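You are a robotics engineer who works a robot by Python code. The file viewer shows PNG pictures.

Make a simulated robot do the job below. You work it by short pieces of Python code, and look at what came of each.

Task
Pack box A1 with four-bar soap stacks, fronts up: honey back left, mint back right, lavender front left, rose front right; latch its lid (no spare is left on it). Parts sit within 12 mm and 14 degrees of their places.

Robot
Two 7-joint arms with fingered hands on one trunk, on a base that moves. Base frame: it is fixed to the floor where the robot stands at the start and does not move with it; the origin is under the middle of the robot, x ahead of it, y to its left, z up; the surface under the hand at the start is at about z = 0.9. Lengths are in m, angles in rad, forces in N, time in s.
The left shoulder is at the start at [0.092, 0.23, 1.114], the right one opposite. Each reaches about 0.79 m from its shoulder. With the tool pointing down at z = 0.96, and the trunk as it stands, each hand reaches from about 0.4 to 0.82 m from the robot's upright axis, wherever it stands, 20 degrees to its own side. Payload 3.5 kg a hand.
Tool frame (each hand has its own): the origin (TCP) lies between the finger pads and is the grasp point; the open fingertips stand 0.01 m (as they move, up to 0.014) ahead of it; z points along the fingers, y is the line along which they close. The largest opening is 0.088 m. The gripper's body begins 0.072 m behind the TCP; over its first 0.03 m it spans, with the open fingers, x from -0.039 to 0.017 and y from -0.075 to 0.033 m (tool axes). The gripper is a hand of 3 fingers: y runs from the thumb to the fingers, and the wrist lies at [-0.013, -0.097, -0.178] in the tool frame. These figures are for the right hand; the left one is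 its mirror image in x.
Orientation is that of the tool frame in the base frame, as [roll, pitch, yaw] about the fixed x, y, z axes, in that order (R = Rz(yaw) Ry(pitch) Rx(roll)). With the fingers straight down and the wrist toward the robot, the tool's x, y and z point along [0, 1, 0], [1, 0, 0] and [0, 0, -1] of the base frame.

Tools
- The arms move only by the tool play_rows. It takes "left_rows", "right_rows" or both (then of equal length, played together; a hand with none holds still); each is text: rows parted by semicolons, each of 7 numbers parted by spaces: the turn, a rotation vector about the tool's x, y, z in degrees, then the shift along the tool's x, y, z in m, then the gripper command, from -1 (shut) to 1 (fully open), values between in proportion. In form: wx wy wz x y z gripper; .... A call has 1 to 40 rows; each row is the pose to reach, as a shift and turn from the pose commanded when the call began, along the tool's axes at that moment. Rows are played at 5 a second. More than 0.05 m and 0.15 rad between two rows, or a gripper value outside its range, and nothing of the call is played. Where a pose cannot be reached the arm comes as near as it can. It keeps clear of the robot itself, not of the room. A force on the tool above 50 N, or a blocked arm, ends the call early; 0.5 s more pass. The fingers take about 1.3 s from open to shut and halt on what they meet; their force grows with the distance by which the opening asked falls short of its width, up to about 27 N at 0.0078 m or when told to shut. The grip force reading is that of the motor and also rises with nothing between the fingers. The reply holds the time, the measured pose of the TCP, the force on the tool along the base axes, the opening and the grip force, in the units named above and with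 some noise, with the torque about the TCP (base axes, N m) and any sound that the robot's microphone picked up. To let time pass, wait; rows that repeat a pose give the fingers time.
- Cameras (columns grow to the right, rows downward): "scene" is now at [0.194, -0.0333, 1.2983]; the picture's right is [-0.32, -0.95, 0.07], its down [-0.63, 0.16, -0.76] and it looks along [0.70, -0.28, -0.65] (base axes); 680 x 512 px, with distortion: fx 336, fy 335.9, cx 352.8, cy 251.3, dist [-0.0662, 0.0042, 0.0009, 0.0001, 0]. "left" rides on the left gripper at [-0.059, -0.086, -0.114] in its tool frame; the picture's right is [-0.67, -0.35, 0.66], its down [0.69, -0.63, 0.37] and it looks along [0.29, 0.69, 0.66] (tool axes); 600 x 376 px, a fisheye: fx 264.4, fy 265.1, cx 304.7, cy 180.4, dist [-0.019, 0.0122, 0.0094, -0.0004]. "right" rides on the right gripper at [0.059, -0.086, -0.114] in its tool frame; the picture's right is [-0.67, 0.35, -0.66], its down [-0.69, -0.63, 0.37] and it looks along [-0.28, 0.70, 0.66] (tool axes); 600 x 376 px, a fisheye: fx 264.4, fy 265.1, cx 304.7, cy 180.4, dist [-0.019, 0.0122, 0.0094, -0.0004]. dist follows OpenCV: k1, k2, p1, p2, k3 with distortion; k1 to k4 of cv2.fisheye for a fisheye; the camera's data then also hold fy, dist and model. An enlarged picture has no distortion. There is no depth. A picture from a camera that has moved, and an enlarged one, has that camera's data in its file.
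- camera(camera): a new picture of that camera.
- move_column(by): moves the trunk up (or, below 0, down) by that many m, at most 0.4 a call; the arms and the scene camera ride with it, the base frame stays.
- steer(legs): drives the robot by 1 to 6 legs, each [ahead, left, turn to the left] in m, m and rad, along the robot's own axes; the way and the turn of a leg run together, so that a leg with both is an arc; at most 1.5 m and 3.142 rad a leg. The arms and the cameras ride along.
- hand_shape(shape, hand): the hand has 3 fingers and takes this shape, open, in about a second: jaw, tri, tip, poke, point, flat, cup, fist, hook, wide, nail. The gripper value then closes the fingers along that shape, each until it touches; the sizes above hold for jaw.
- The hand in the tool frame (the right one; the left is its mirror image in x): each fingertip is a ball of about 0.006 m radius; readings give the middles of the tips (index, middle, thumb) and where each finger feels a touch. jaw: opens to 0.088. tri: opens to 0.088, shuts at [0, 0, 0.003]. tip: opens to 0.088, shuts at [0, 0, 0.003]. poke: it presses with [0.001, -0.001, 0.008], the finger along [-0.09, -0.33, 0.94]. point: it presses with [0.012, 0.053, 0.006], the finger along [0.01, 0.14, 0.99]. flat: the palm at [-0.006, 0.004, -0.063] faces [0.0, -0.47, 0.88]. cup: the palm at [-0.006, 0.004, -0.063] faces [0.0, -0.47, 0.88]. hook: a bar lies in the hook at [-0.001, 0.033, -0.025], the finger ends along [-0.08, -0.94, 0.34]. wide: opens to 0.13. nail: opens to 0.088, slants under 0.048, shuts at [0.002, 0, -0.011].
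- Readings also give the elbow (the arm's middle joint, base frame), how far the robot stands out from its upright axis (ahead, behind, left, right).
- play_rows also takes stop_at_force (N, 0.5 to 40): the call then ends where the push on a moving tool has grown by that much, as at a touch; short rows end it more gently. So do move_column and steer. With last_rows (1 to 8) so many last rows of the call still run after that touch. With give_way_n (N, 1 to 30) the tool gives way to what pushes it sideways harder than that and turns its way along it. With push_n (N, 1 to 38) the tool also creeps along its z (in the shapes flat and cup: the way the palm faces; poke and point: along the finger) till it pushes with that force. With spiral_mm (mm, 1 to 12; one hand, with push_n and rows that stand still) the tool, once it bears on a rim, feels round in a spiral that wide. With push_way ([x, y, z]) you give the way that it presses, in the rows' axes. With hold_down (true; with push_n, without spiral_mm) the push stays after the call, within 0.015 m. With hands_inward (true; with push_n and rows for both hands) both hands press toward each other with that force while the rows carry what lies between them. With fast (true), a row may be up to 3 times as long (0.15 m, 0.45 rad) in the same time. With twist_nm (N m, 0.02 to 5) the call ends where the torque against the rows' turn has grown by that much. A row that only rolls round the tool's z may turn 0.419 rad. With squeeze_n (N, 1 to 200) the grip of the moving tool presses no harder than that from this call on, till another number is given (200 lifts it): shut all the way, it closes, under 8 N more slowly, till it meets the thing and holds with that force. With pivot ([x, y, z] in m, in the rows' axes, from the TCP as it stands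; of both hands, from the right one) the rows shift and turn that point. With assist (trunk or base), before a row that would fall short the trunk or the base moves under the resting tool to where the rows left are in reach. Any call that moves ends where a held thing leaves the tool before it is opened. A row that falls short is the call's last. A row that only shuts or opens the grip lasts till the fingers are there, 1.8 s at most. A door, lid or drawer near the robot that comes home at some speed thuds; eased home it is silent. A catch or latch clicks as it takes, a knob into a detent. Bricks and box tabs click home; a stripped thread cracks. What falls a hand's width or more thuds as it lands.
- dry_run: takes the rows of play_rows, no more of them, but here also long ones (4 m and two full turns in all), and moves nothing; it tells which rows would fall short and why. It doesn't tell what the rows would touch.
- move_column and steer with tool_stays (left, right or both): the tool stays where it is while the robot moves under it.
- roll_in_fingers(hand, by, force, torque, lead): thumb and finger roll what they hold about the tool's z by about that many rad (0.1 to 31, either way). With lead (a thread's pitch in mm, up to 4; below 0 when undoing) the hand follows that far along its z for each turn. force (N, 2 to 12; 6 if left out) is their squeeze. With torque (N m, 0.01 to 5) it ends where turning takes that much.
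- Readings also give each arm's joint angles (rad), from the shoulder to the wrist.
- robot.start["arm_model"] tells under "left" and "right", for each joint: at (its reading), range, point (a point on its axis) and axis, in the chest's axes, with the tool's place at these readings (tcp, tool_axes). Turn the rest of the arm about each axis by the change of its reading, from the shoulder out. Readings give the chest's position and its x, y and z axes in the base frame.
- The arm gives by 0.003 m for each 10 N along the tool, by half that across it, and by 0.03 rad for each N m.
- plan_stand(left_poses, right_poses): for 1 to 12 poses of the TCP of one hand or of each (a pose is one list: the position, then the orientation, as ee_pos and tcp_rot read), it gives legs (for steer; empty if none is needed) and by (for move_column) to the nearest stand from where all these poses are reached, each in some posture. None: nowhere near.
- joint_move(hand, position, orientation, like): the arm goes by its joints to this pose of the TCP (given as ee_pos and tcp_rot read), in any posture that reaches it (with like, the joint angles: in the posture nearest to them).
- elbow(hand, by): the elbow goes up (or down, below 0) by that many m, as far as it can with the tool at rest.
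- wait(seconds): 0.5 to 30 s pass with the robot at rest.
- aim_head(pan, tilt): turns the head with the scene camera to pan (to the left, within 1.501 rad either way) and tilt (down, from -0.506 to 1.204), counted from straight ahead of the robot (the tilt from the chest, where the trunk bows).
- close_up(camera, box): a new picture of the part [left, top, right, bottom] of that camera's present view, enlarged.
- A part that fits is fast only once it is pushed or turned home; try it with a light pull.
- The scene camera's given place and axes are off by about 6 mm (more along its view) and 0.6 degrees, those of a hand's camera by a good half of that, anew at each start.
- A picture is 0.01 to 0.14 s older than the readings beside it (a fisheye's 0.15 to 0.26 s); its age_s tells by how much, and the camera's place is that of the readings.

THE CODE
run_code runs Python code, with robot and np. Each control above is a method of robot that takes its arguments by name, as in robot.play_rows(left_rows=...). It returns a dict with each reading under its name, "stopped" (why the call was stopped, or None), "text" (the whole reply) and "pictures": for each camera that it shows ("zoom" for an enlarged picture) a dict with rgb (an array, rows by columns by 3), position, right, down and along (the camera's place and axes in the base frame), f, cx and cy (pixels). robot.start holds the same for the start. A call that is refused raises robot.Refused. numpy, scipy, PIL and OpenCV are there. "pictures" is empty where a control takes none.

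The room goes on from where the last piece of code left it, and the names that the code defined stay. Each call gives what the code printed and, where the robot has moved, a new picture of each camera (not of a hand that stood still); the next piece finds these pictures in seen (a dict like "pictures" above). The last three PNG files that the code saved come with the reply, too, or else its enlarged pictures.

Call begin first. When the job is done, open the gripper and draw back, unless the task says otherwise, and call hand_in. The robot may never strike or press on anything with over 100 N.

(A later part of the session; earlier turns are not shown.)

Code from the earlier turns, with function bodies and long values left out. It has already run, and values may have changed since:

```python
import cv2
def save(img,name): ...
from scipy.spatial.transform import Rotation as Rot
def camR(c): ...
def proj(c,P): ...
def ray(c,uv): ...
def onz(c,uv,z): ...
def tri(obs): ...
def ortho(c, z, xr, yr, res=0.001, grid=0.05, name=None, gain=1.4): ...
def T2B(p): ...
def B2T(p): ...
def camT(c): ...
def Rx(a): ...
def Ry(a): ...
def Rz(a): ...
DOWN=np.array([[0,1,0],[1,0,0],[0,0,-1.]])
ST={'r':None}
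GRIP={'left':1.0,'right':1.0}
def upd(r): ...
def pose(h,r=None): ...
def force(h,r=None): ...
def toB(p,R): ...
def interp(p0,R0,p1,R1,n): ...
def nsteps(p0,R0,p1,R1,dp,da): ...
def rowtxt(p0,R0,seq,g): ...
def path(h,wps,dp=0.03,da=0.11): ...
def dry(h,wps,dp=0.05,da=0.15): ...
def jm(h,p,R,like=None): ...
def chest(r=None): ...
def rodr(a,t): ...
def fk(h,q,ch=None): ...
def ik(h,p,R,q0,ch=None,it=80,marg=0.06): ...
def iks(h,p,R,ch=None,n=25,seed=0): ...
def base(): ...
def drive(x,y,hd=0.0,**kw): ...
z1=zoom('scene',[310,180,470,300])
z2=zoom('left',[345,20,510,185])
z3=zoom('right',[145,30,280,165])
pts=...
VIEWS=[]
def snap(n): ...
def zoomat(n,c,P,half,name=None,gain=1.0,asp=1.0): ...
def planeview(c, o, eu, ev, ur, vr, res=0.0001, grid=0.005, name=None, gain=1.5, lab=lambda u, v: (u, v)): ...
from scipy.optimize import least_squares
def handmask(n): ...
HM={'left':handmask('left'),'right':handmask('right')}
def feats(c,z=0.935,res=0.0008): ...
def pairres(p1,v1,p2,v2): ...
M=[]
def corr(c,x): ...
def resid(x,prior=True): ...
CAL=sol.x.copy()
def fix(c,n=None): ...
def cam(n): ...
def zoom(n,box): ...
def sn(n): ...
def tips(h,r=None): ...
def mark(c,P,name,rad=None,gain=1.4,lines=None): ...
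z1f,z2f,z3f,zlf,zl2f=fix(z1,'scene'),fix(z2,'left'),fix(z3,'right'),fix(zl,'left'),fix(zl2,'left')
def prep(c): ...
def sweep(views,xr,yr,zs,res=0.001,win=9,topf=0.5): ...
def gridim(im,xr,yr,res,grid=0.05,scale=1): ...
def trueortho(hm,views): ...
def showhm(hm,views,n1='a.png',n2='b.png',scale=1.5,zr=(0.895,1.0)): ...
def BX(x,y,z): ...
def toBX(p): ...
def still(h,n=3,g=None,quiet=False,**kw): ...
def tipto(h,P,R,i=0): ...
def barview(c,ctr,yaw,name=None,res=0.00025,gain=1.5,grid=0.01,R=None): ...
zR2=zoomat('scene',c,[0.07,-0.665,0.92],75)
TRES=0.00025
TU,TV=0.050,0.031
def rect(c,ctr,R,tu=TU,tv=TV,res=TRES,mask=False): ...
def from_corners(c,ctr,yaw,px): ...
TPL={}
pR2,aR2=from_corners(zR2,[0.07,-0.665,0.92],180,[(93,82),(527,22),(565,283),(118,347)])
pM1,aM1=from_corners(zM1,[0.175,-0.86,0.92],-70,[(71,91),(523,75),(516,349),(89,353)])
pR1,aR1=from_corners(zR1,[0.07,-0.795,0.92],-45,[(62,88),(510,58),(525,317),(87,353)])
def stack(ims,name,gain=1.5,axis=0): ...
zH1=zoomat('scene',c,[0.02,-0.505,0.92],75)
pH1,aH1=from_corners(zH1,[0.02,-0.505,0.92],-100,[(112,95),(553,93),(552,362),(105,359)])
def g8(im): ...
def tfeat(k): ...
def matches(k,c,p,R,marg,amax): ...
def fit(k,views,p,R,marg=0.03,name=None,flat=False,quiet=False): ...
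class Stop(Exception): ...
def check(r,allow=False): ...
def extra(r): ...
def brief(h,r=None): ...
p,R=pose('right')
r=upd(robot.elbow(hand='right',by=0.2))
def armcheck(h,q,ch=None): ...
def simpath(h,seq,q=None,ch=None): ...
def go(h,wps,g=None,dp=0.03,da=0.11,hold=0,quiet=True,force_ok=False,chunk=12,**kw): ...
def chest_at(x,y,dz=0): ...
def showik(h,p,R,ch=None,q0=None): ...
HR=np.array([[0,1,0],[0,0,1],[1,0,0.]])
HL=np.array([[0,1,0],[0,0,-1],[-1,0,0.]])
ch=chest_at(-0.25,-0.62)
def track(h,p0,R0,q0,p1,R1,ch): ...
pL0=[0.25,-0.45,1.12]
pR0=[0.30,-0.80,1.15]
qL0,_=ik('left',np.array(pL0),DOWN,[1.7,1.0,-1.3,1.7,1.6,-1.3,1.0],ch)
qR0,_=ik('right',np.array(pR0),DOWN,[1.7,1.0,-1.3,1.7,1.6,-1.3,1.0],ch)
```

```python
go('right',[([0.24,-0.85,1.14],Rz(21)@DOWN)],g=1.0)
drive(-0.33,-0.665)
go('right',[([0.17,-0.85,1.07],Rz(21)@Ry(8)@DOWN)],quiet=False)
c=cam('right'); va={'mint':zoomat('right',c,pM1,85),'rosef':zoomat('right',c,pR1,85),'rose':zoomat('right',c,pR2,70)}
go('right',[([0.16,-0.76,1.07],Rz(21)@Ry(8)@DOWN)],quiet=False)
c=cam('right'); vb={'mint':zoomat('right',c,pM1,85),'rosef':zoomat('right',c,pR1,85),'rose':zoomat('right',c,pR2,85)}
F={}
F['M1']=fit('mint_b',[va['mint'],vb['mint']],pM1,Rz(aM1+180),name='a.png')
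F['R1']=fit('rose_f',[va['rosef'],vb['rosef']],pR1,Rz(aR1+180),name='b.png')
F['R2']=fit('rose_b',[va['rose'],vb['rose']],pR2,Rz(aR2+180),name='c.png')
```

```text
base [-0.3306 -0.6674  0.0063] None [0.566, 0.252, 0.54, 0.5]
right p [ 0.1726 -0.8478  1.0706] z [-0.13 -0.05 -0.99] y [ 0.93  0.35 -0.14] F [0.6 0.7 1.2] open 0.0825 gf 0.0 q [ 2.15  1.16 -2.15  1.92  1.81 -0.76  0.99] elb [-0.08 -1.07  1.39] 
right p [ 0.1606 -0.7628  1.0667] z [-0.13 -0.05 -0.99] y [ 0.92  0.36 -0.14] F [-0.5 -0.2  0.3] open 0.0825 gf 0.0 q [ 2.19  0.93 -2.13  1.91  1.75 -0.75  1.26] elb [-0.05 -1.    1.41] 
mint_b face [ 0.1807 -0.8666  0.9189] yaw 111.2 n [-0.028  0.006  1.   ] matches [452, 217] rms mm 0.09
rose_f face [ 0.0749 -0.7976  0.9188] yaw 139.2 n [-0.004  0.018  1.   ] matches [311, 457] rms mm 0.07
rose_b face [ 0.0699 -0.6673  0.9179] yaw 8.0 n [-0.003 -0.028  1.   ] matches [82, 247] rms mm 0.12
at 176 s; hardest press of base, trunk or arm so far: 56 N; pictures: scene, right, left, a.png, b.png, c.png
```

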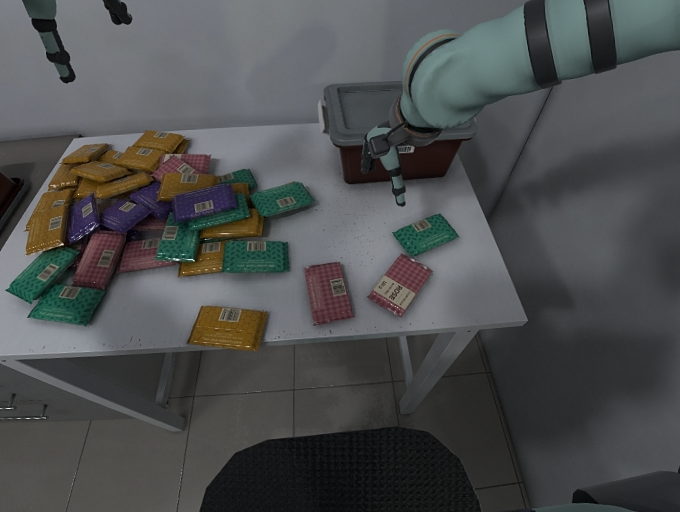

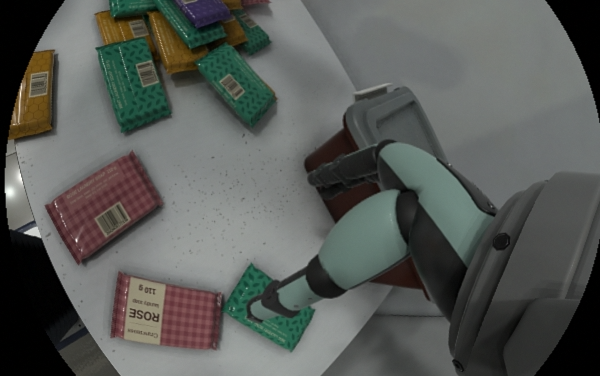

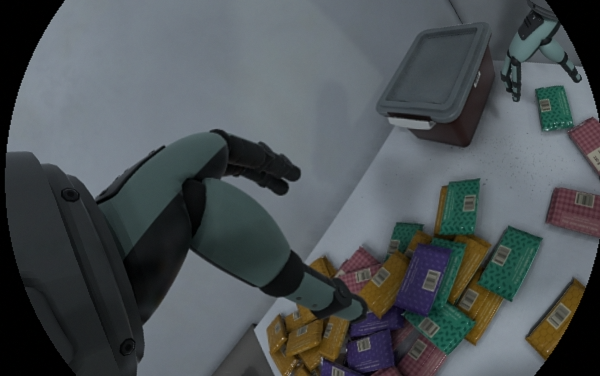

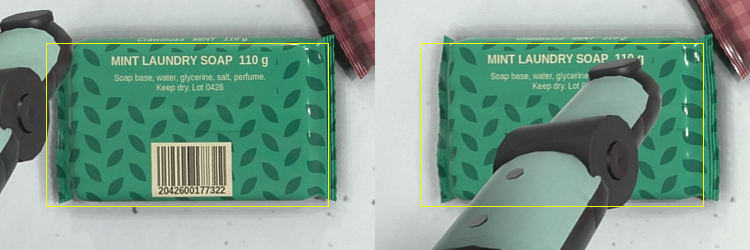

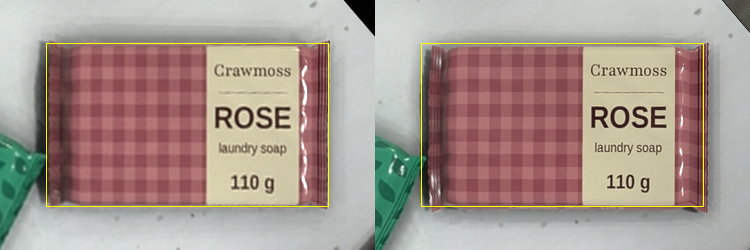

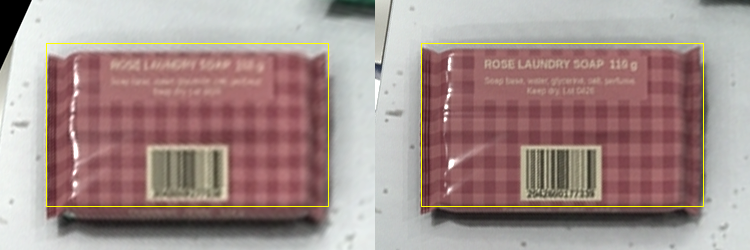

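```python
HT=0.009
def yawof(R): return np.degrees(np.arctan2(R[1,0],R[0,0]))
def bbox(im):
    h=cv2.cvtColor(im,cv2.COLOR_RGB2HSV); m=((h[...,1]<75)&(h[...,2]>0.55*np.percentile(h[...,2],99))).astype(np.uint8); m[:125]=0; m[:,:90]=0; m[:,310:]=0
    m=cv2.morphologyEx(m,cv2.MORPH_CLOSE,np.ones((9,21))); m=cv2.morphologyEx(m,cv2.MORPH_OPEN,np.ones((15,15)))
    n,l,st,ce=cv2.connectedComponentsWithStats(m); i=1+st[1:,4].argmax(); x,y,w,hh=st[i,:4]
    return -TU+(x+w/2)*TRES, TV-y*TRES, w*TRES, hh*TRES
p,R=F['R2']; p=np.r_[p[:2],0.9188]; TPL['rose_b']=rect(zR2,onz(zR2,proj(zR2,pR2),0.9188),Rz(aR2+180)); b0=bbox(TPL['rose_b']); print(b0)
def mk(k,c,p,R):
    for i in range(2):
        b=bbox(rect(c,p,R)); print(k,np.round(b,4)); p=p+R[:,0]*b[0]+R[:,1]*(b[1]-b0[1])
    TPL[k]=rect(c,p,R); return p
p,R=F['M1']; mk('mint_b',va['mint'],np.r_[p[:2],0.9188],Rz(yawof(R)))
mk('honey_b',zH1,onz(zH1,proj(zH1,pH1),0.9188),Rz(aH1+180))
stack([TPL[k] for k in ('rose_b','mint_b','honey_b')],'a.png')
F['M1']=fit('mint_b',[va['mint'],vb['mint']],*F['M1'],flat=True)
F['R1']=fit('rose_f',[va['rosef'],vb['rosef']],*F['R1'],flat=True)
def grasp_pose(face,ysign,du=0.0,dz=0.0):
    p,R=face; z=-R[:,2]; y=R[:,1]*ysign; x=np.cross(y,z)
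    return p-R[:,2]*(HT-0.0025-dz)+x*du, np.stack([x,y,z],1)
pg,Rg=grasp_pose(F['M1'],-1); print(pg,Rg)
go('right',[(pg-Rg[:,2]*0.08,Rg),(pg-Rg[:,2]*0.03,Rg)],g=0.9,hold=1,quiet=False)
```

```text
(np.float64(-0.00037500000000000033), np.float64(-0.008), np.float64(0.03275), np.float64(0.023))
mint_b [ 0.0016 -0.0067  0.0328  0.0242]
mint_b [-0.0001 -0.008   0.0328  0.023 ]
honey_b [-0.0013 -0.0072  0.032   0.0218]
honey_b [ 0.     -0.008   0.032   0.0218]
mint_b face [ 0.1788 -0.8658  0.9182] yaw 111.0 n [-0.002 -0.     1.   ] matches [546, 237] rms mm 0.07
rose_f face [ 0.0749 -0.7976  0.9188] yaw 139.2 n [-0.     0.001  1.   ] matches [326, 454] rms mm 0.07
[ 0.1788 -0.8658  0.9117] [[-0.3583  0.9336  0.0018]
 [ 0.9336  0.3583  0.0003]
 [-0.0004  0.0018 -1.    ]]
right p [ 0.1775 -0.8673  0.9436] z [-0. -0. -1.] y [ 0.93  0.36 -0.  ] F [-1.2  0.2 -0.1] open 0.0829 gf 0.1 q [ 1.78  1.15 -2.1   1.95  0.93 -0.58  1.52] elb [-0.05 -1.09  1.31]
at 181 s; hardest press of base, trunk or arm so far: 56 N; pictures: scene, right, a.png
```

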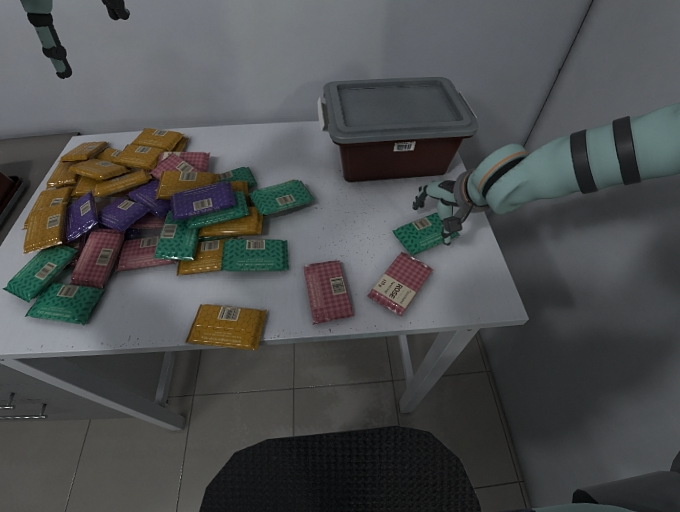

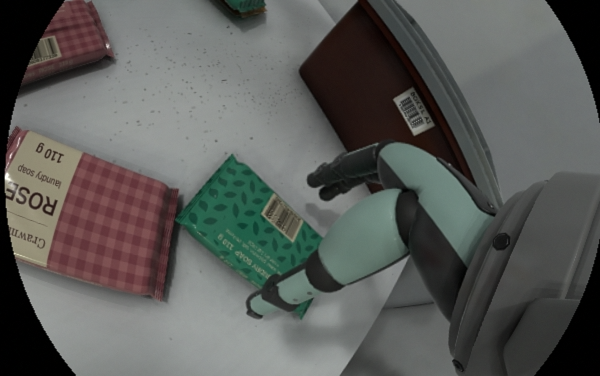

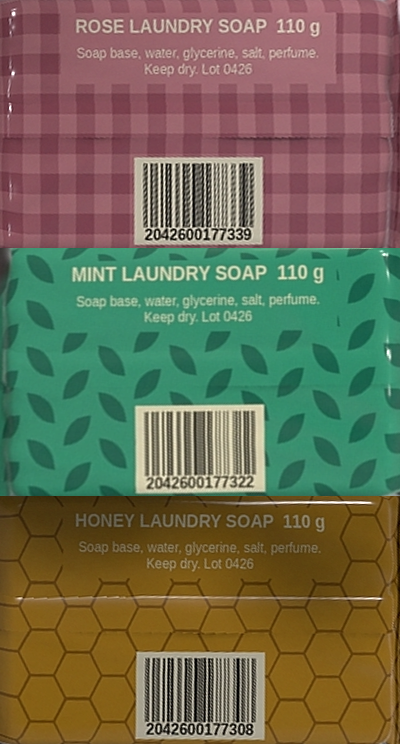

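```python
def inhand(h,k,guess_du=0.0,ysign=-1,name=None,quiet=False):
    p,R=pose(h); c=cam(h)
    Rf=np.stack([np.cross(R[:,1]*ysign,-R[:,2]),R[:,1]*ysign,-R[:,2]],1); pf=p-R[:,2]*(HT-0.0025)-R[:,0]*guess_du
    z=zoomat(h,c,pf,130); f=fit(k,[z],pf,Rf,marg=0.02,name=name,quiet=True)
    if f is None: return None
    ctr=R.T@(f[0]-f[1][:,2]*HT-p); Rr=R.T@f[1]
    if not quiet: print('in hand: centre',ctr,'rot err deg',np.degrees(Rot.from_matrix(R.T@f[1]@Rf.T@R).as_rotvec()).round(1))
    return ctr,Rr
go('right',[(pg,Rg)],dp=0.005,stop_at_force=3,quiet=False)
r=still('right',3,g=-1,squeeze_n=12)
go('right',[(pg+[0,0,0.05],Rg)],dp=0.01,hold=2,quiet=False)
IH=inhand('right','mint_b',name='a.png'); print(ST['r']['right_fingertips'])
```

```text
right p [ 0.1808 -0.8641  0.9104] z [-0. -0. -1.] y [ 0.93  0.36 -0.  ] F [-1.  -0.4  0. ] open 0.0829 gf 0.0 q [ 1.66  1.11 -2.05  1.89  0.83 -0.59  1.57] elb [-0.04 -1.09  1.28] 
  > right_touch: [-, [-0.006, 0.0517, 0.0094], -]
right p [ 0.1807 -0.8642  0.9102] z [-0. -0. -1.] y [ 0.93  0.36 -0.  ] F [0.1 0.6 0.2] open 0.0689 gf 12.1 q [ 1.66  1.11 -2.05  1.89  0.83 -0.59  1.57] elb [-0.04 -1.09  1.28] 
  > right_touch: [[0.0047, 0.0353, 0.0032], [-0.0077, 0.0363, 0.0038], [-0.0001, -0.0337, 0.0035]]
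right p [ 0.1773 -0.8673  0.9639] z [ 0.  0. -1.] y [0.93 0.36 0.  ] F [ 0.8 -0.2 -1.1] open 0.0689 gf 12.1 q [ 1.81  1.17 -2.12  1.96  0.98 -0.58  1.48] elb [-0.06 -1.09  1.32] 
  > right_touch: [[0.0057, 0.0354, 0.003], [-0.0097, 0.0355, 0.0028], [-0.0005, -0.0335, 0.0027]]
in hand: centre [-0.0013 -0.0029  0.0014] rot err deg [ 0.1  0.7 -0.1]
[[0.0051, 0.0393, 0.0035], [-0.0087, 0.0395, 0.003], [-0.0001, -0.0378, 0.003]]
at 191 s; hardest press of base, trunk or arm so far: 56 N; pictures: scene, right, a.png
```

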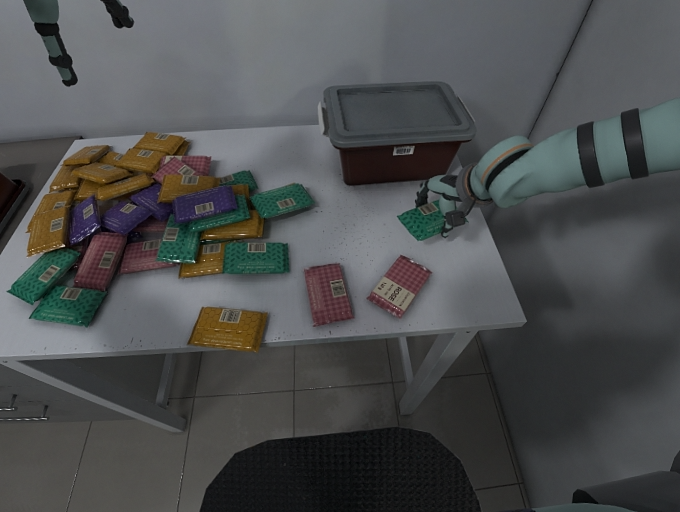

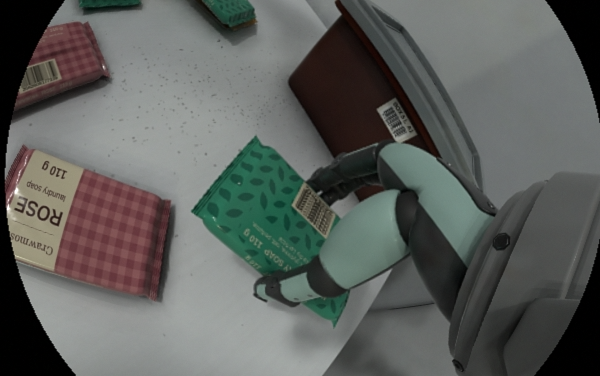

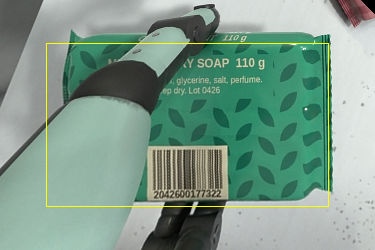

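```python
for k in ('mint_b','honey_b','rose_b'):
    TPL[k]=np.concatenate([TPL[k][8:],np.repeat(TPL[k][-1:],8,0)],0)
b0=(0,-0.006)
S1=np.array([0.195,-0.685,0.9102])
for tgt in ([0.195,-0.685,0.97],[0.195,-0.685,0.97],[0.195,-0.685,0.93],[0.195,-0.685,0.93]):
    go('right',[(tgt,DOWN)]); print((pose('right')[0]-tgt)*1000); upd(robot.wait(seconds=0.5)); print('   ',(pose('right')[0]-tgt)*1000,ST['r']['chest position'],force('right'))
```

```text
[-2.8526 -0.7621  0.3   ]
    [-2.7377 -0.8446  0.3   ] [-0.0012, -0.3376, 1.2146] [ 0.   0.  -0.2]
[0.5419 2.0231 0.1   ]
    [0.5419 2.0231 0.1   ] [-0.0012, -0.3375, 1.2146] [-0.7895 -0.1293 -1.8   ]
[ 0.1709 -1.2803  0.2   ]
    [ 0.1386 -1.0829  0.7   ] [-0.0012, -0.3375, 1.2146] [ 0.4143  1.1825 -0.3   ]
[ 1.9328 -0.2825 -0.2   ]
    [ 1.949  -0.3811 -0.2   ] [-0.0011, -0.3375, 1.2146] [-0.2135  0.0664 -0.5   ]
at 203 s; hardest press of base, trunk or arm so far: 56 N; pictures: scene, right
```

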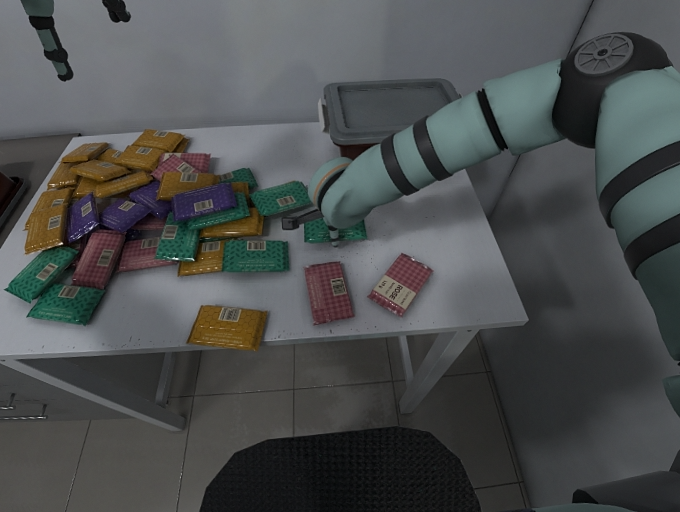

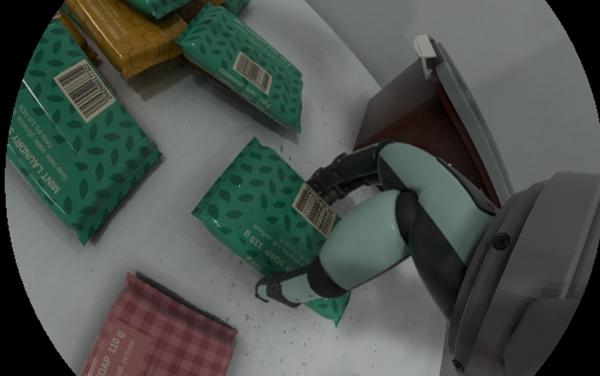

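```python
CMD={}
def cmdpose(h):
    p,R=pose(h)
    if h in CMD:
        pc,Rc,n=CMD[h]; rv=Rot.from_matrix(Rc.T@R).as_rotvec()
        if np.linalg.norm(pc-p)<0.006 and np.linalg.norm(rv)<0.04:
            k=max(0.2,1/(n+1)); return pc+(p-pc)*k, Rc@Rot.from_rotvec(rv*k).as_matrix(), n+1
    return p,R,1
def go(h,wps,g=None,dp=0.03,da=0.11,hold=0,quiet=True,force_ok=False,chunk=12,**kw):
    seq=path(h,wps,dp,da)
    if not force_ok:
        q,W=simpath(h,path(h,wps,0.04,0.15))
        if W: print('PLAN WARN',h,W[:2],W[-1:],q.round(2)); raise Stop()
    if g is not None: GRIP[h]=g
    seq+=[seq[-1]]*hold
    if 'stop_at_force' in kw or 'push_n' in kw: chunk=40
    while seq:
        n=chunk if len(seq)>chunk+4 or len(seq)>40 else len(seq)
        p0,R0,cnt=cmdpose(h); part,seq=seq[:n],seq[n:]; rows={h+'_rows':rowtxt(p0,R0,part,GRIP[h])}
        t=robot.dry_run(**rows)['text']
        if 'every row is in reach' not in t: print('DRY',t); raise Stop()
        r=upd(robot.play_rows(**rows,**kw)); CMD.pop(h,None); check(r,allow='stop_at_force' in kw)
        if r['stopped']: break
        if 'push_n' not in kw and 'give_way_n' not in kw: CMD[h]=(part[-1][0],part[-1][1],cnt)
        w=armcheck(h,r[h+'_joint angles'])
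        if w and not force_ok: brief(h); print('ARM WARN',w); raise Stop()
    if not quiet: brief(h); extra(r)
    return r
_drive=drive
def drive(x,y,hd=0.0,**kw):
    CMD.clear(); r=_drive(x,y,hd,**kw); check(r); return r
def touchdown(h,tgt,R,f=3,dp=0.003,quiet=False):
    return go(h,[(tgt,R)],dp=dp,stop_at_force=f,quiet=quiet)
touchdown('right',S1-[0,0,0.003],DOWN,f=2.5)
still('right',4,g=0.9)
go('right',[(S1+[0,0,0.05],DOWN)],dp=0.01)
go('right',[([0.20,-0.93,1.22],Rz(15)@DOWN)],quiet=False)
```

```text
right p [ 0.1955 -0.6834  0.9103] z [-0. -0. -1.] y [ 1. -0. -0.] F [-0.3  0.8 -0.8] open 0.0681 gf 12.0 q [ 1.76  0.5  -1.98  1.63  1.21 -1.11  2.21] elb [ 0.03 -0.91  1.27] STOP stopped in row 8 (right hand): the force on the tool changed by as much as was asked; the 
  > right_touch: [[0.0055, 0.0345, 0.0032], [-0.0087, 0.0357, 0.0032], [0.0004, -0.0335, 0.0028]]
right p [ 0.1948 -0.6846  0.911 ] z [ 0. -0. -1.] y [1. 0. 0.] F [-1.   0.3  1.3] open 0.0802 gf 0.1 q [ 1.76  0.5  -1.98  1.64  1.21 -1.11  2.21] elb [ 0.03 -0.91  1.27] 
  > right_touch: [-, [-0.0082, 0.0497, 0.0094], -]
right p [ 0.2042 -0.9294  1.2195] z [-0.  0. -1.] y [ 0.97  0.25 -0.  ] F [-0.1  0.9  0.8] open 0.079 gf 0.0 q [ 2.15  1.44 -1.8   1.74  2.1  -1.17  0.8 ] elb [-0.13 -1.12  1.38]
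at 216 s; hardest press of base, trunk or arm so far: 56 N; pictures: scene, right
```

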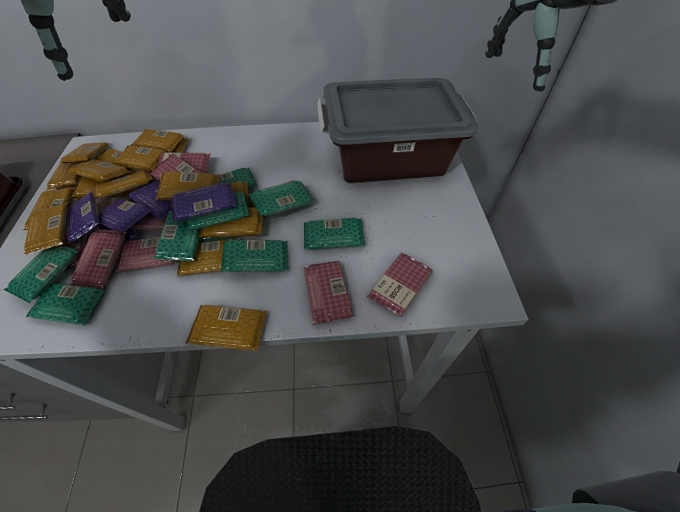

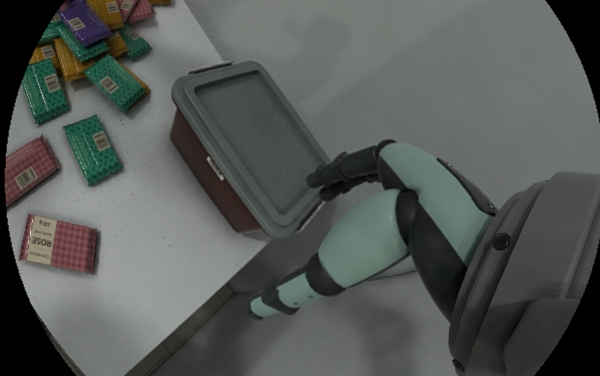

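```python
r=upd(robot.elbow(hand='left',by=0.08)); brief('left')
pg,Rg=grasp_pose(F['R1'],+1); print(pg,Rg)
go('left',[([0.15,-0.62,1.12],Rz(-70)@DOWN),(pg+[0,0,0.10],Rg)],g=0.9,quiet=False)
c=cam('left'); f=fit('rose_f',[zoomat('left',c,F['R1'][0],110)],*F['R1'],flat=True,name='a.png')
```

```text
left p [ 0.1754 -0.445   1.2769] z [ 0.17 -0.06 -0.98] y [ 0.93 -0.33  0.18] F [-0.2 -0.9 -0.1] open 0.0796 gf 0.1 q [ 2.23  1.48 -1.71  1.88  2.01 -1.1   0.87] elb [-0.16 -0.2   1.39] 
[ 0.0749 -0.7976  0.9123] [[ 0.7568 -0.6536  0.0003]
 [-0.6536 -0.7568 -0.0006]
 [ 0.0006  0.0002 -1.    ]]
left p [ 0.0772 -0.8001  1.0116] z [-0. -0. -1.] y [-0.65 -0.76  0.  ] F [-0.6  0.4 -0.2] open 0.0822 gf 0.0 q [ 1.61  0.24 -1.34  1.15  2.56 -1.44 -0.79] elb [ 0.02 -0.48  1.21] 
rose_f face [ 0.0762 -0.7929  0.9181] yaw 139.2 n [-0. -0.  1.] matches [437] rms mm 0.04
at 225 s; hardest press of base, trunk or arm so far: 56 N; pictures: scene, left, a.png
```

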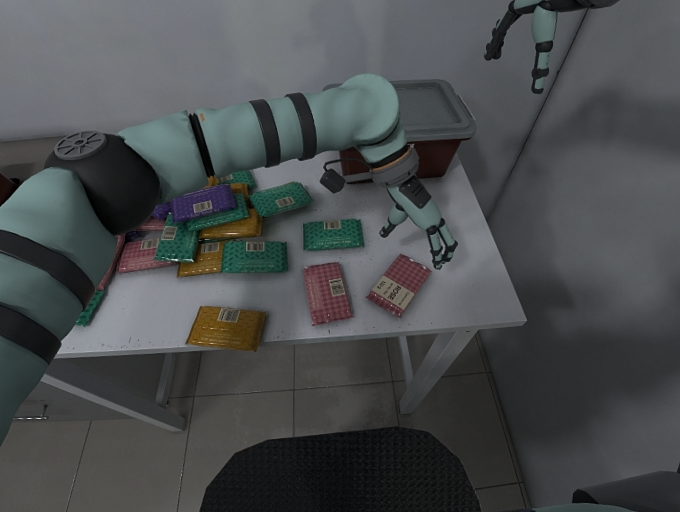

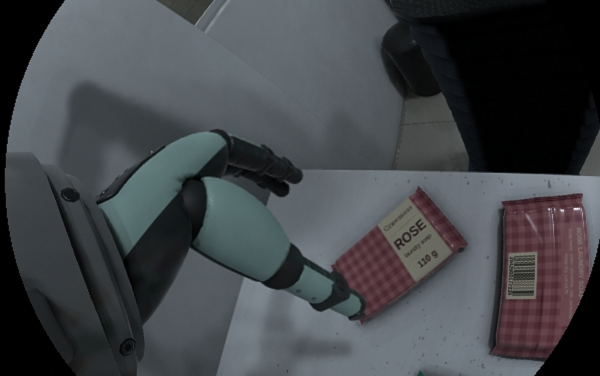

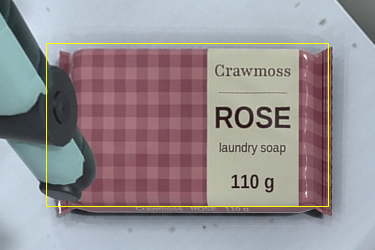

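```python
F['H1']=(np.array([0.0155,-0.506,0.9188]),Rz(80)); F['M1']=(np.array([0.195,-0.685,0.9188]),Rz(90))
KEY={'R1':'rose_f','R2':'rose_b','H1':'honey_b','M1':'mint_b'}
OBS=[]
def rawcam(n): 
    c=camT(robot.camera(camera=n)['pictures'][n]); c['name']=n; return c
def visible(c,P):
    u,v=proj(c,P); H,W=c['rgb'].shape[:2]
    if not(30<u<W-30 and 25<v<H-25): return False
    return c['name']=='scene' or HM[c['name']][int(v),int(u)]>0
def calview(h):
    c=cam(h); got=[]
    for b,k in KEY.items():
        P=F[b][0]
        if not visible(c,P): continue
        half=np.clip(0.075*c['f']/np.linalg.norm(P-c['position']),45,130)
        u,v=proj(c,P); H,W=c['rgb'].shape[:2]; u=np.clip(u,half,W-half); v=np.clip(v,half,H-half)
        raw=camT(robot.close_up(camera=h,box=[int(u-half),int(v-half),int(u+half),int(v+half)])['pictures']['zoom']); raw['name']=h
        z=fix(raw); f=fit(k,[z],*F[b],marg=0.015,quiet=True)
        if f is None: continue
        m=matches(k,z,*f,0.003,20)
        if m is not None and len(m[0])>40:
            i=np.random.default_rng(0).permutation(len(m[0]))[:40]
            OBS.append((b,{kk:vv for kk,vv in raw.items() if kk!='rgb'},m[0][i],m[1][i]@camR(z))); got.append(b)
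    print(h,got)
calview('left')
for p,R in (([0.06,-0.76,1.03],Rz(-110)@Ry(20)@DOWN),([0.08,-0.72,1.03],Rz(-80)@Ry(-10)@DOWN),([0.12,-0.66,1.03],Rz(-45)@Ry(15)@DOWN),([0.10,-0.58,1.03],Rz(-10)@Ry(10)@DOWN),([0.14,-0.56,1.04],Rz(15)@Ry(25)@DOWN),([0.10,-0.50,1.06],Rz(-30)@Rx(-15)@DOWN)):
    go('left',[(p,R)],hold=1); calview('left')
go('left',[([0.17,-0.35,1.2],Rz(-30)@DOWN)],quiet=False)
```

```text
left ['R1', 'R2']
left ['R1', 'R2']
left ['R1', 'R2', 'M1']
left ['R1', 'R2', 'M1']
left ['R1', 'R2', 'M1']
left ['R2', 'H1', 'M1']
left ['R1', 'R2', 'H1', 'M1']
left p [ 0.169  -0.3483  1.1996] z [-0.   -0.01 -1.  ] y [ 0.86 -0.5   0.  ] F [-0.1  0.1 -0.3] open 0.0822 gf 0.2 q [ 2.07  1.59 -1.79  1.75  2.32 -1.12  0.26] elb [-0.17 -0.17  1.36]
at 239 s; hardest press of base, trunk or arm so far: 56 N; pictures: scene, left, 276_zoom.png, 277_zoom.png, 278_zoom.png
```

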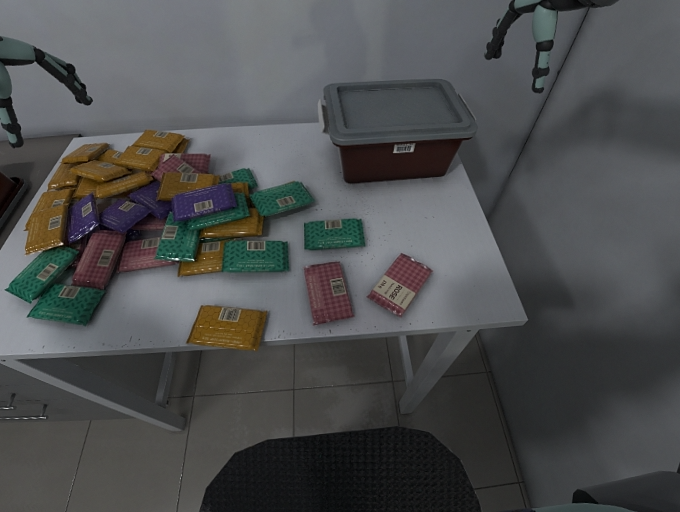

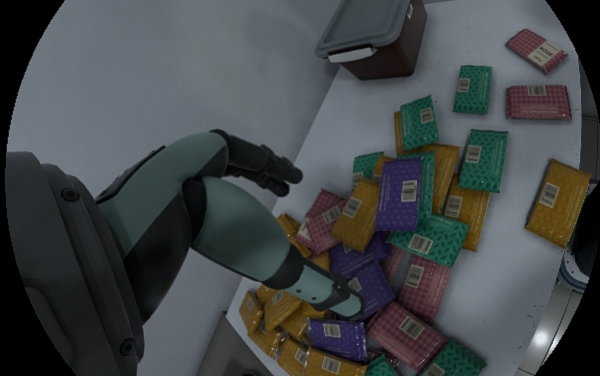

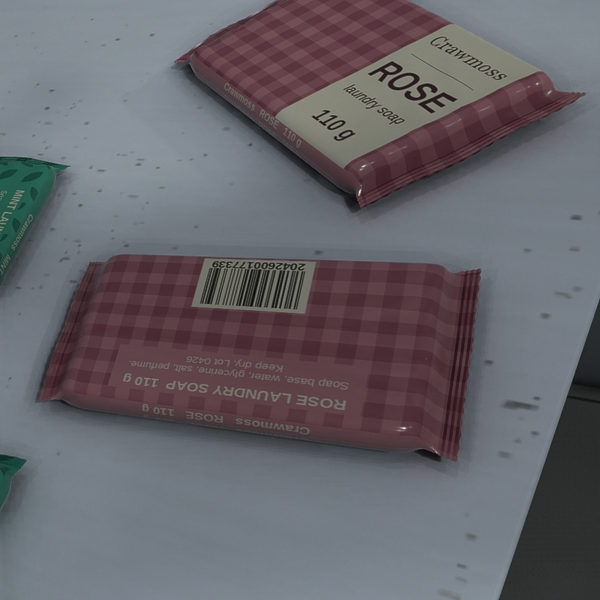

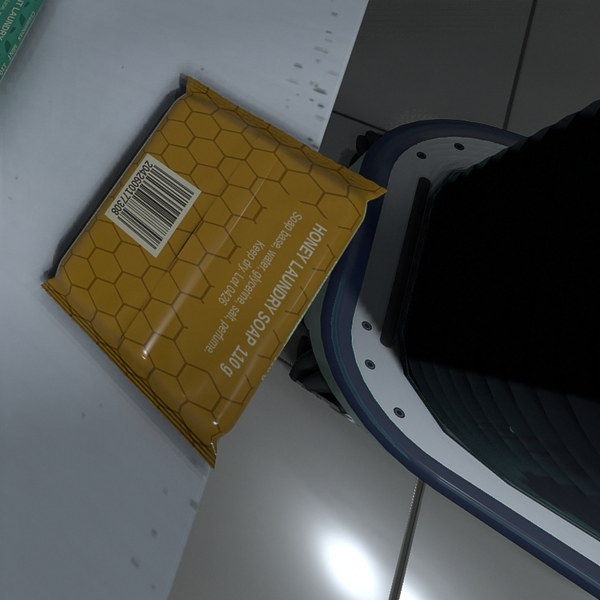

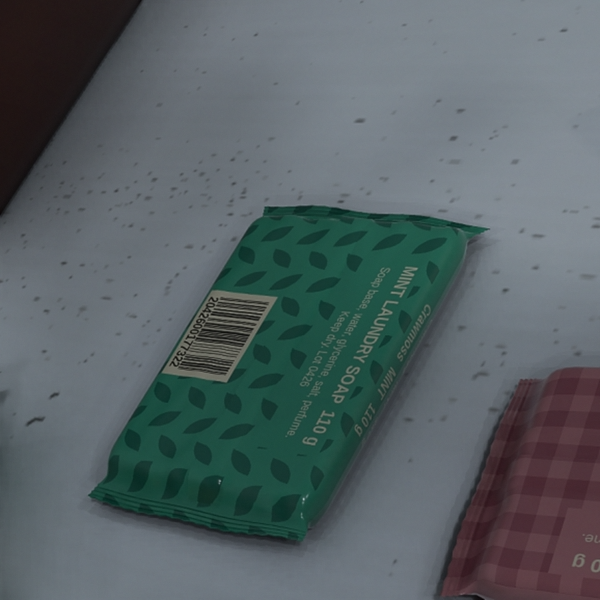

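```python
for p,R in (([0.17,-0.86,1.06],Rz(15)@Ry(10)@DOWN),([0.16,-0.80,1.04],Rz(-15)@Ry(20)@DOWN),([0.16,-0.76,1.04],Rz(45)@Ry(15)@DOWN),([0.14,-0.70,1.03],Rz(80)@Ry(-10)@DOWN),([0.12,-0.62,1.03],Rz(110)@Ry(20)@DOWN),([0.14,-0.66,1.06],Rz(125)@Ry(0)@DOWN),([0.15,-0.72,1.08],Rz(40)@Rx(15)@DOWN)):
    go('right',[(p,R)],hold=1); calview('right')
go('right',[([0.20,-0.93,1.22],Rz(15)@DOWN)],quiet=False)
for pan,tilt in ((0.0,0.85),(0.35,0.7),(-0.35,0.9),(-0.1,0.6)):
    upd(robot.aim_head(pan=pan,tilt=tilt)); calview('scene')
names=list(KEY)
def res2(y,parts=False):
    x=y[:18]; o=[]
    for b,c,U,v in OBS:
        i=names.index(b); w=y[18+4*i:22+4*i]; cp,cR=corr(c,x)
        W=np.r_[F[b][0][:2]+w[:2],0.9188+y[-1]]+(U*(1+w[3]))@Rz(yawof(F[b][1])+w[2]*57.3).T-cp
        e=np.cross(W,v@cR.T); o.append(e)
    if parts: return o
    pr=[y[21:34:4]/0.01,[y[-1]/0.0005]]
    return np.concatenate([np.concatenate(o).ravel()/0.0007/2,resid(x)*0.08]+pr)
y0=np.r_[CAL,np.zeros(17)]
s2=least_squares(res2,y0,loss='soft_l1',x_scale=0.003)
print(CAL.reshape(3,6)); print(s2.x[:18].reshape(3,6)); print(s2.x[18:])
print([(o[1]['name'][0]+o[0],round(float(np.linalg.norm(e.mean(0)))*1000,1)) for o,e in zip(OBS,res2(s2.x,True))])
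print('old views median',np.median(np.abs(resid(s2.x[:18],False))))
```

```text
right ['R1', 'R2', 'M1']
right ['R1', 'R2', 'M1']
right ['R1', 'R2', 'M1']
right ['R1', 'R2', 'H1']
right ['R1', 'R2', 'H1', 'M1']
right ['R1', 'R2', 'H1', 'M1']
right ['R2', 'H1', 'M1']
right p [ 0.2008 -0.9303  1.2207] z [-0.  0. -1.] y [ 0.97  0.26 -0.  ] F [ 0.8 -0.1 -0.2] open 0.079 gf 0.0 q [ 2.    1.45 -1.6   1.75  2.07 -1.26  0.84] elb [-0.13 -1.13  1.36] 
scene ['R1', 'R2', 'H1', 'M1']
scene ['R1', 'R2', 'H1', 'M1']
scene ['R1', 'R2', 'H1', 'M1']
scene ['R1', 'R2', 'H1', 'M1']
[[ 0.0083  0.0002 -0.0023 -0.0108  0.0025 -0.0021]
 [ 0.0018 -0.0014  0.0031 -0.0016  0.003   0.0027]
 [-0.0021 -0.0021 -0.0044  0.0029  0.0043 -0.0084]]
[[ 0.0033 -0.0002 -0.0031 -0.01    0.0095  0.0008]
 [-0.0018 -0.0013  0.0041  0.0031  0.0079  0.0058]
 [-0.0004 -0.0031 -0.0026 -0.0005  0.0006 -0.0063]]
[ 0.0012 -0.0008 -0.0033  0.0213  0.0021 -0.0012 -0.0053  0.0177  0.0042  0.0028 -0.009   0.0107  0.0035 -0.0015 -0.0014  0.0147 -0.005 ]
[('lR1', 0.3), ('lR2', 1.1), ('lR1', 1.1), ('lR2', 1.3), ('lR1', 0.5), ('lR2', 0.4), ('lM1', 0.6), ('lR1', 1.0), ('lR2', 1.6), ('lM1', 2.4), ('lR1', 0.3), ('lR2', 0.5), ('lM1', 0.6), ('lR2', 0.8), ('lH1', 0.2), ('lM1', 0.5), ('lR1', 0.2), ('lR2', 0.5), ('lH1', 1.4), ('lM1', 0.1), ('rR1', 1.0), ('rR2', 0.9), ('rM1', 0.5), ('rR1', 0.2), ('rR2', 0.5), ('rM1', 0.2), ('rR1', 0.9), ('rR2', 1.2), ('rM1', 1.2), ('rR1', 0.7), ('rR2', 0.8), ('rH1', 1.2), ('rR1', 0.9), ('rR2', 0.7), ('rH1', 0.5), ('rM1', 0.8), ('rR1', 1.1), ('rR2', 0.9), ('rH1', 1.2), ('rM1', 1.7), ('rR2', 1.2), ('rH1', 0.8), ('rM1', 1.1), ('sR1', 0.4), ('sR2', 0.3), ('sH1', 0.2), ('sM1', 0.2), ('sR1', 0.2), ('sR2', 0.3), ('sH1', 0.4), ('sM1', 0.3), ('sR1', 0.4), ('sR2', 0.0), ('sH1', 0.2), ('sM1', 0.2), ('sR1', 0.5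), ('sR2', 0.1), ('sH1', 0.1), ('sM1', 0.3)]
old views median 0.7346946626890731
at 262 s; hardest press of base, trunk or arm so far: 56 N; pictures: scene, right, 349_zoom.png, 350_zoom.png, 351_zoom.png
```

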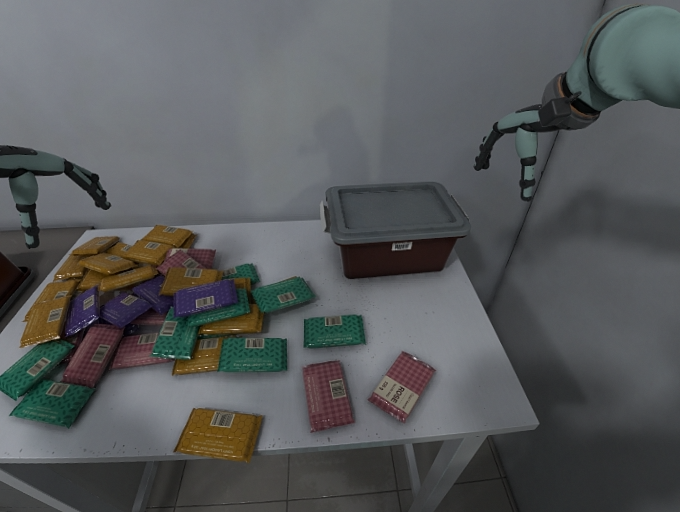

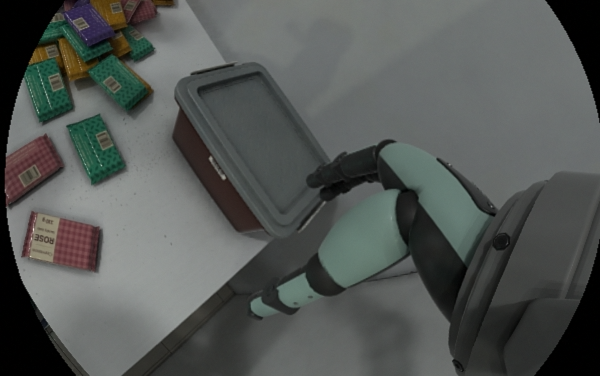

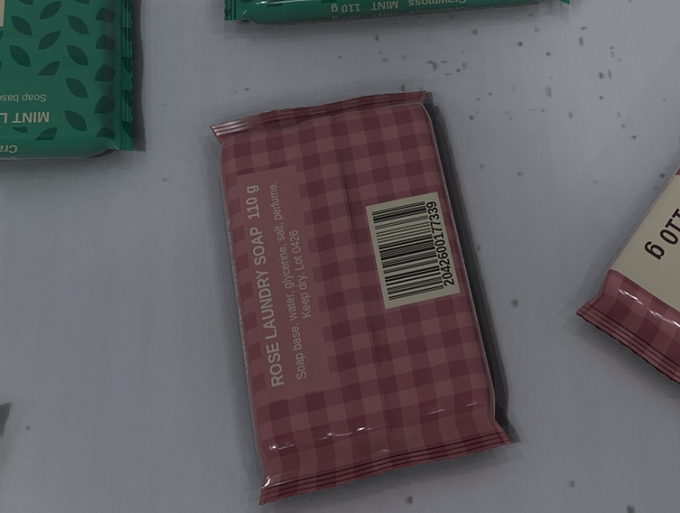

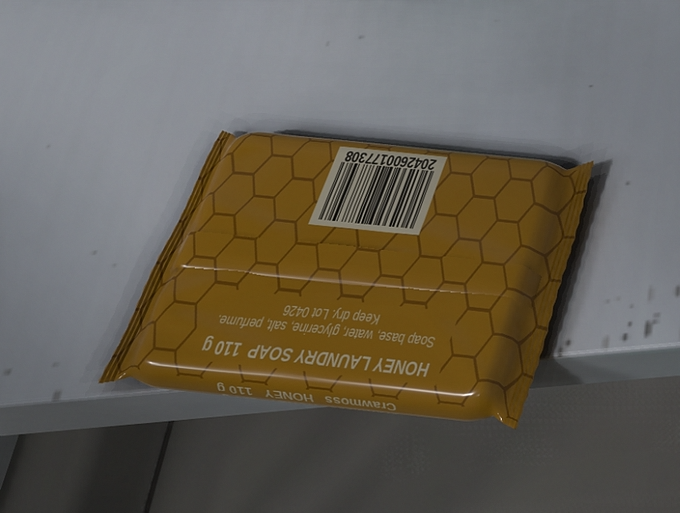

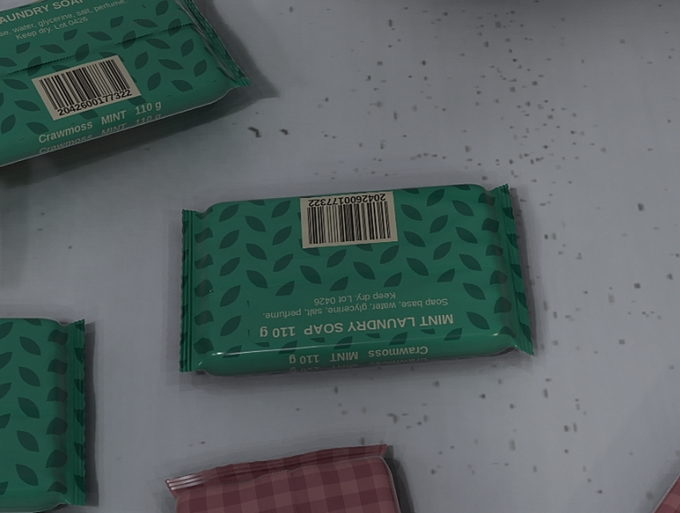

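```python
CAL_old=CAL.copy(); CAL=s2.x[:18].copy()
for nm,x in (('old',CAL_old),('new',CAL)):
    C=[corr(c,x) for c in VIEWS]; PP=[]
    for i,j,a,b in M:
        if np.linalg.norm(C[i][0]-C[j][0])<0.15: continue
        v1=a@C[i][1].T; e,t1,t2=pairres(C[i][0],v1,C[j][0],b@C[j][1].T); P=C[i][0]+v1*t1[:,None]; PP.append(P[np.abs(e)<0.002])
    PP=np.concatenate(PP)
    k=(PP[:,0]>0.15)&(PP[:,0]<0.32)&(PP[:,1]<-0.66)&(PP[:,1]>-0.79); print(nm,'table',np.median(PP[k,2]),k.sum())
    for b in ('R2','H1','R1'):
        k=np.linalg.norm(PP[:,:2]-F[b][0][:2],axis=1)<0.03; print('  ',b,np.median(PP[k,2]).round(4),k.sum())
    print('  latch',[tri([(fix(z1,'scene') if nm=='new' else z1f,v[0]),(fix(z2,'left') if nm=='new' else z2f,v[1]),(fix(z3,'right') if nm=='new' else z3f,v[2])]) for kk,v in pts.items() if kk in('Lfront','Lback','Rback')])
Rg=Rz(-131)@DOWN; P=np.array([0.076,-0.798,0])
go('left',[([0.15,-0.62,1.12],Rz(-70)@DOWN),(P+[0,0,1.0],Rg)],g=-0.5)
go('left',[(P+[0,0,0.94],Rg)],hold=1)
touchdown('left',P+[0,0,0.915],Rg,f=2.5,dp=0.002); still('left',4,push_n=3); CMD.clear()
go('left',[(P+[0,0,0.96],Rg)],dp=0.01)
```

```text
old table 0.9025218179869848 88
   R2 0.9165 645
   H1 0.9161 96
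   R1 0.9173 198
  latch [(array([ 0.3627, -0.7003,  1.0417]), [0.0008, 0.0014, 0.0009]), (array([ 0.4717, -0.6956,  1.041 ]), [0.0007, 0.0021, 0.0016]), (array([ 0.4843, -0.9681,  1.0413]), [0.0005, 0.002, 0.0021])]
new table 0.9030403689174771 74
   R2 0.9164 657
   H1 0.9159 72
   R1 0.9162 195
  latch [(array([ 0.3649, -0.7009,  1.041 ]), [0.0009, 0.0012, 0.0004]), (array([ 0.4731, -0.6968,  1.0409]), [0.001, 0.0015, 0.0006]), (array([ 0.4828, -0.9693,  1.0426]), [0.0006, 0.001, 0.0007])]
left p [ 0.0768 -0.7984  0.9263] z [ 0. -0. -1.] y [-0.66 -0.76  0.  ] F [-0.1 -0.3  1.7] open 0.0221 gf 0.1 q [ 1.48  0.17 -1.39  1.07  2.45 -1.35 -0.92] elb [ 0.01 -0.49  1.17] STOP stopped in row 9 (left hand): the force on the tool changed by as much as was asked; the c
  > left_touch: [-, -, [-0.0036, -0.0214, 0.0095]]
left p [ 0.077  -0.7983  0.9263] z [ 0. -0. -1.] y [-0.66 -0.76  0.  ] F [-1.1  0.9  0.6] open 0.0221 gf 0.0 q [ 1.47  0.17 -1.39  1.06  2.45 -1.35 -0.93] elb [ 0.01 -0.48  1.16] 
  > left_touch: [[-0.0075, 0.0179, 0.0106], -, [-0.0032, -0.0199, 0.0096]]
at 273 s; hardest press of base, trunk or arm so far: 56 N; pictures: scene, left
```

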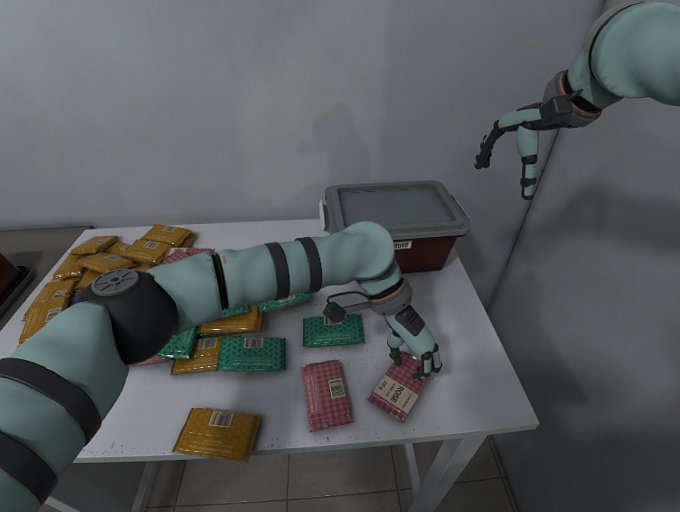

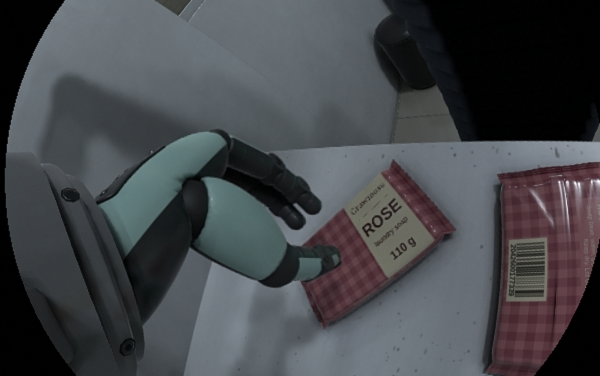

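```python
def res3(y):
    y=y.copy(); y[-1]=0.9160-0.9188; r_=res2(y); return r_[:-1]
s3=least_squares(res3,s2.x,loss='soft_l1',x_scale=0.003); CAL=s3.x[:18].copy(); print(CAL.reshape(3,6)); print(s3.x[18:])
for i,b in enumerate(names):
    w=s3.x[18+4*i:22+4*i]; k=KEY[b]; s=1+w[3]
    TPL[k]=cv2.warpAffine(TPL[k],np.array([[s,0,199.5*(1-s)],[0,s,123.5*(1-s)]]),(400,248),flags=cv2.INTER_CUBIC,borderMode=cv2.BORDER_REPLICATE)
    F[b]=(np.r_[F[b][0][:2]+w[:2],0.916],Rz(yawof(F[b][1])+w[2]*57.3)); print(b,F[b][0],yawof(F[b][1]))
HT=0.008; ZT=0.9003
def grasp_pose(face,ysign,du=0.0,dz=0.0):
    p,R=face; z=-R[:,2]; y=R[:,1]*ysign; x=np.cross(y,z)
    return p-R[:,2]*(HT-0.003-dz)+x*du, np.stack([x,y,z],1)
pg,Rg=grasp_pose(F['R1'],+1); print(pg)
still('left',4,g=0.92,quiet=True)
go('left',[(pg+[0,0,0.025],Rg)],hold=1)
touchdown('left',pg,Rg,dp=0.005)
still('left',3,g=-1,squeeze_n=12)
go('left',[(pg+[0,0,0.05],Rg)],dp=0.01,hold=1)
IH=inhand('left','rose_f',ysign=+1,name='a.png')
```

```text
[[ 0.0029 -0.001  -0.0044 -0.0087  0.0101  0.0006]
 [-0.0033 -0.0016  0.0025  0.0046  0.0087  0.0054]
 [ 0.0008 -0.0031 -0.0041  0.0008  0.0008 -0.0049]]
[ 0.0013 -0.0007 -0.0038  0.0208  0.0022 -0.0013 -0.0058  0.0182  0.0044  0.0027 -0.0098  0.0094  0.0036 -0.0015 -0.0017  0.0143  0.2411]
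R1 [ 0.0762 -0.7983  0.916 ] 138.96322208467114
R2 [ 0.0721 -0.6686  0.916 ] 7.642846130234664
H1 [ 0.0199 -0.5033  0.916 ] 79.4411674212392
M1 [ 0.1986 -0.6865  0.916 ] 89.90177441569713
[ 0.0762 -0.7983  0.911 ]
left p [ 0.0764 -0.7981  0.9109] z [-0. -0. -1.] y [-0.66 -0.75  0.  ] F [ 0.9  0.8 -0.1] open 0.0809 gf 0.0 q [ 1.44  0.15 -1.37  1.03  2.42 -1.37 -0.95] elb [ 0.01 -0.49  1.15] 
left p [ 0.0766 -0.798   0.9111] z [-0. -0. -1.] y [-0.66 -0.75  0.  ] F [0.  0.5 0.2] open 0.0672 gf 11.9 q [ 1.44  0.15 -1.37  1.03  2.42 -1.37 -0.95] elb [ 0.01 -0.49  1.15] 
  > left_touch: [[-0.0047, 0.0347, 0.0044], [0.0094, 0.0341, 0.0034], [0.0002, -0.0354, 0.0016]]
in hand: centre [-0.0004  0.003   0.0015] rot err deg [ 0.3  0.1 -0.2]
at 280 s; hardest press of base, trunk or arm so far: 56 N; pictures: scene, left, a.png
```

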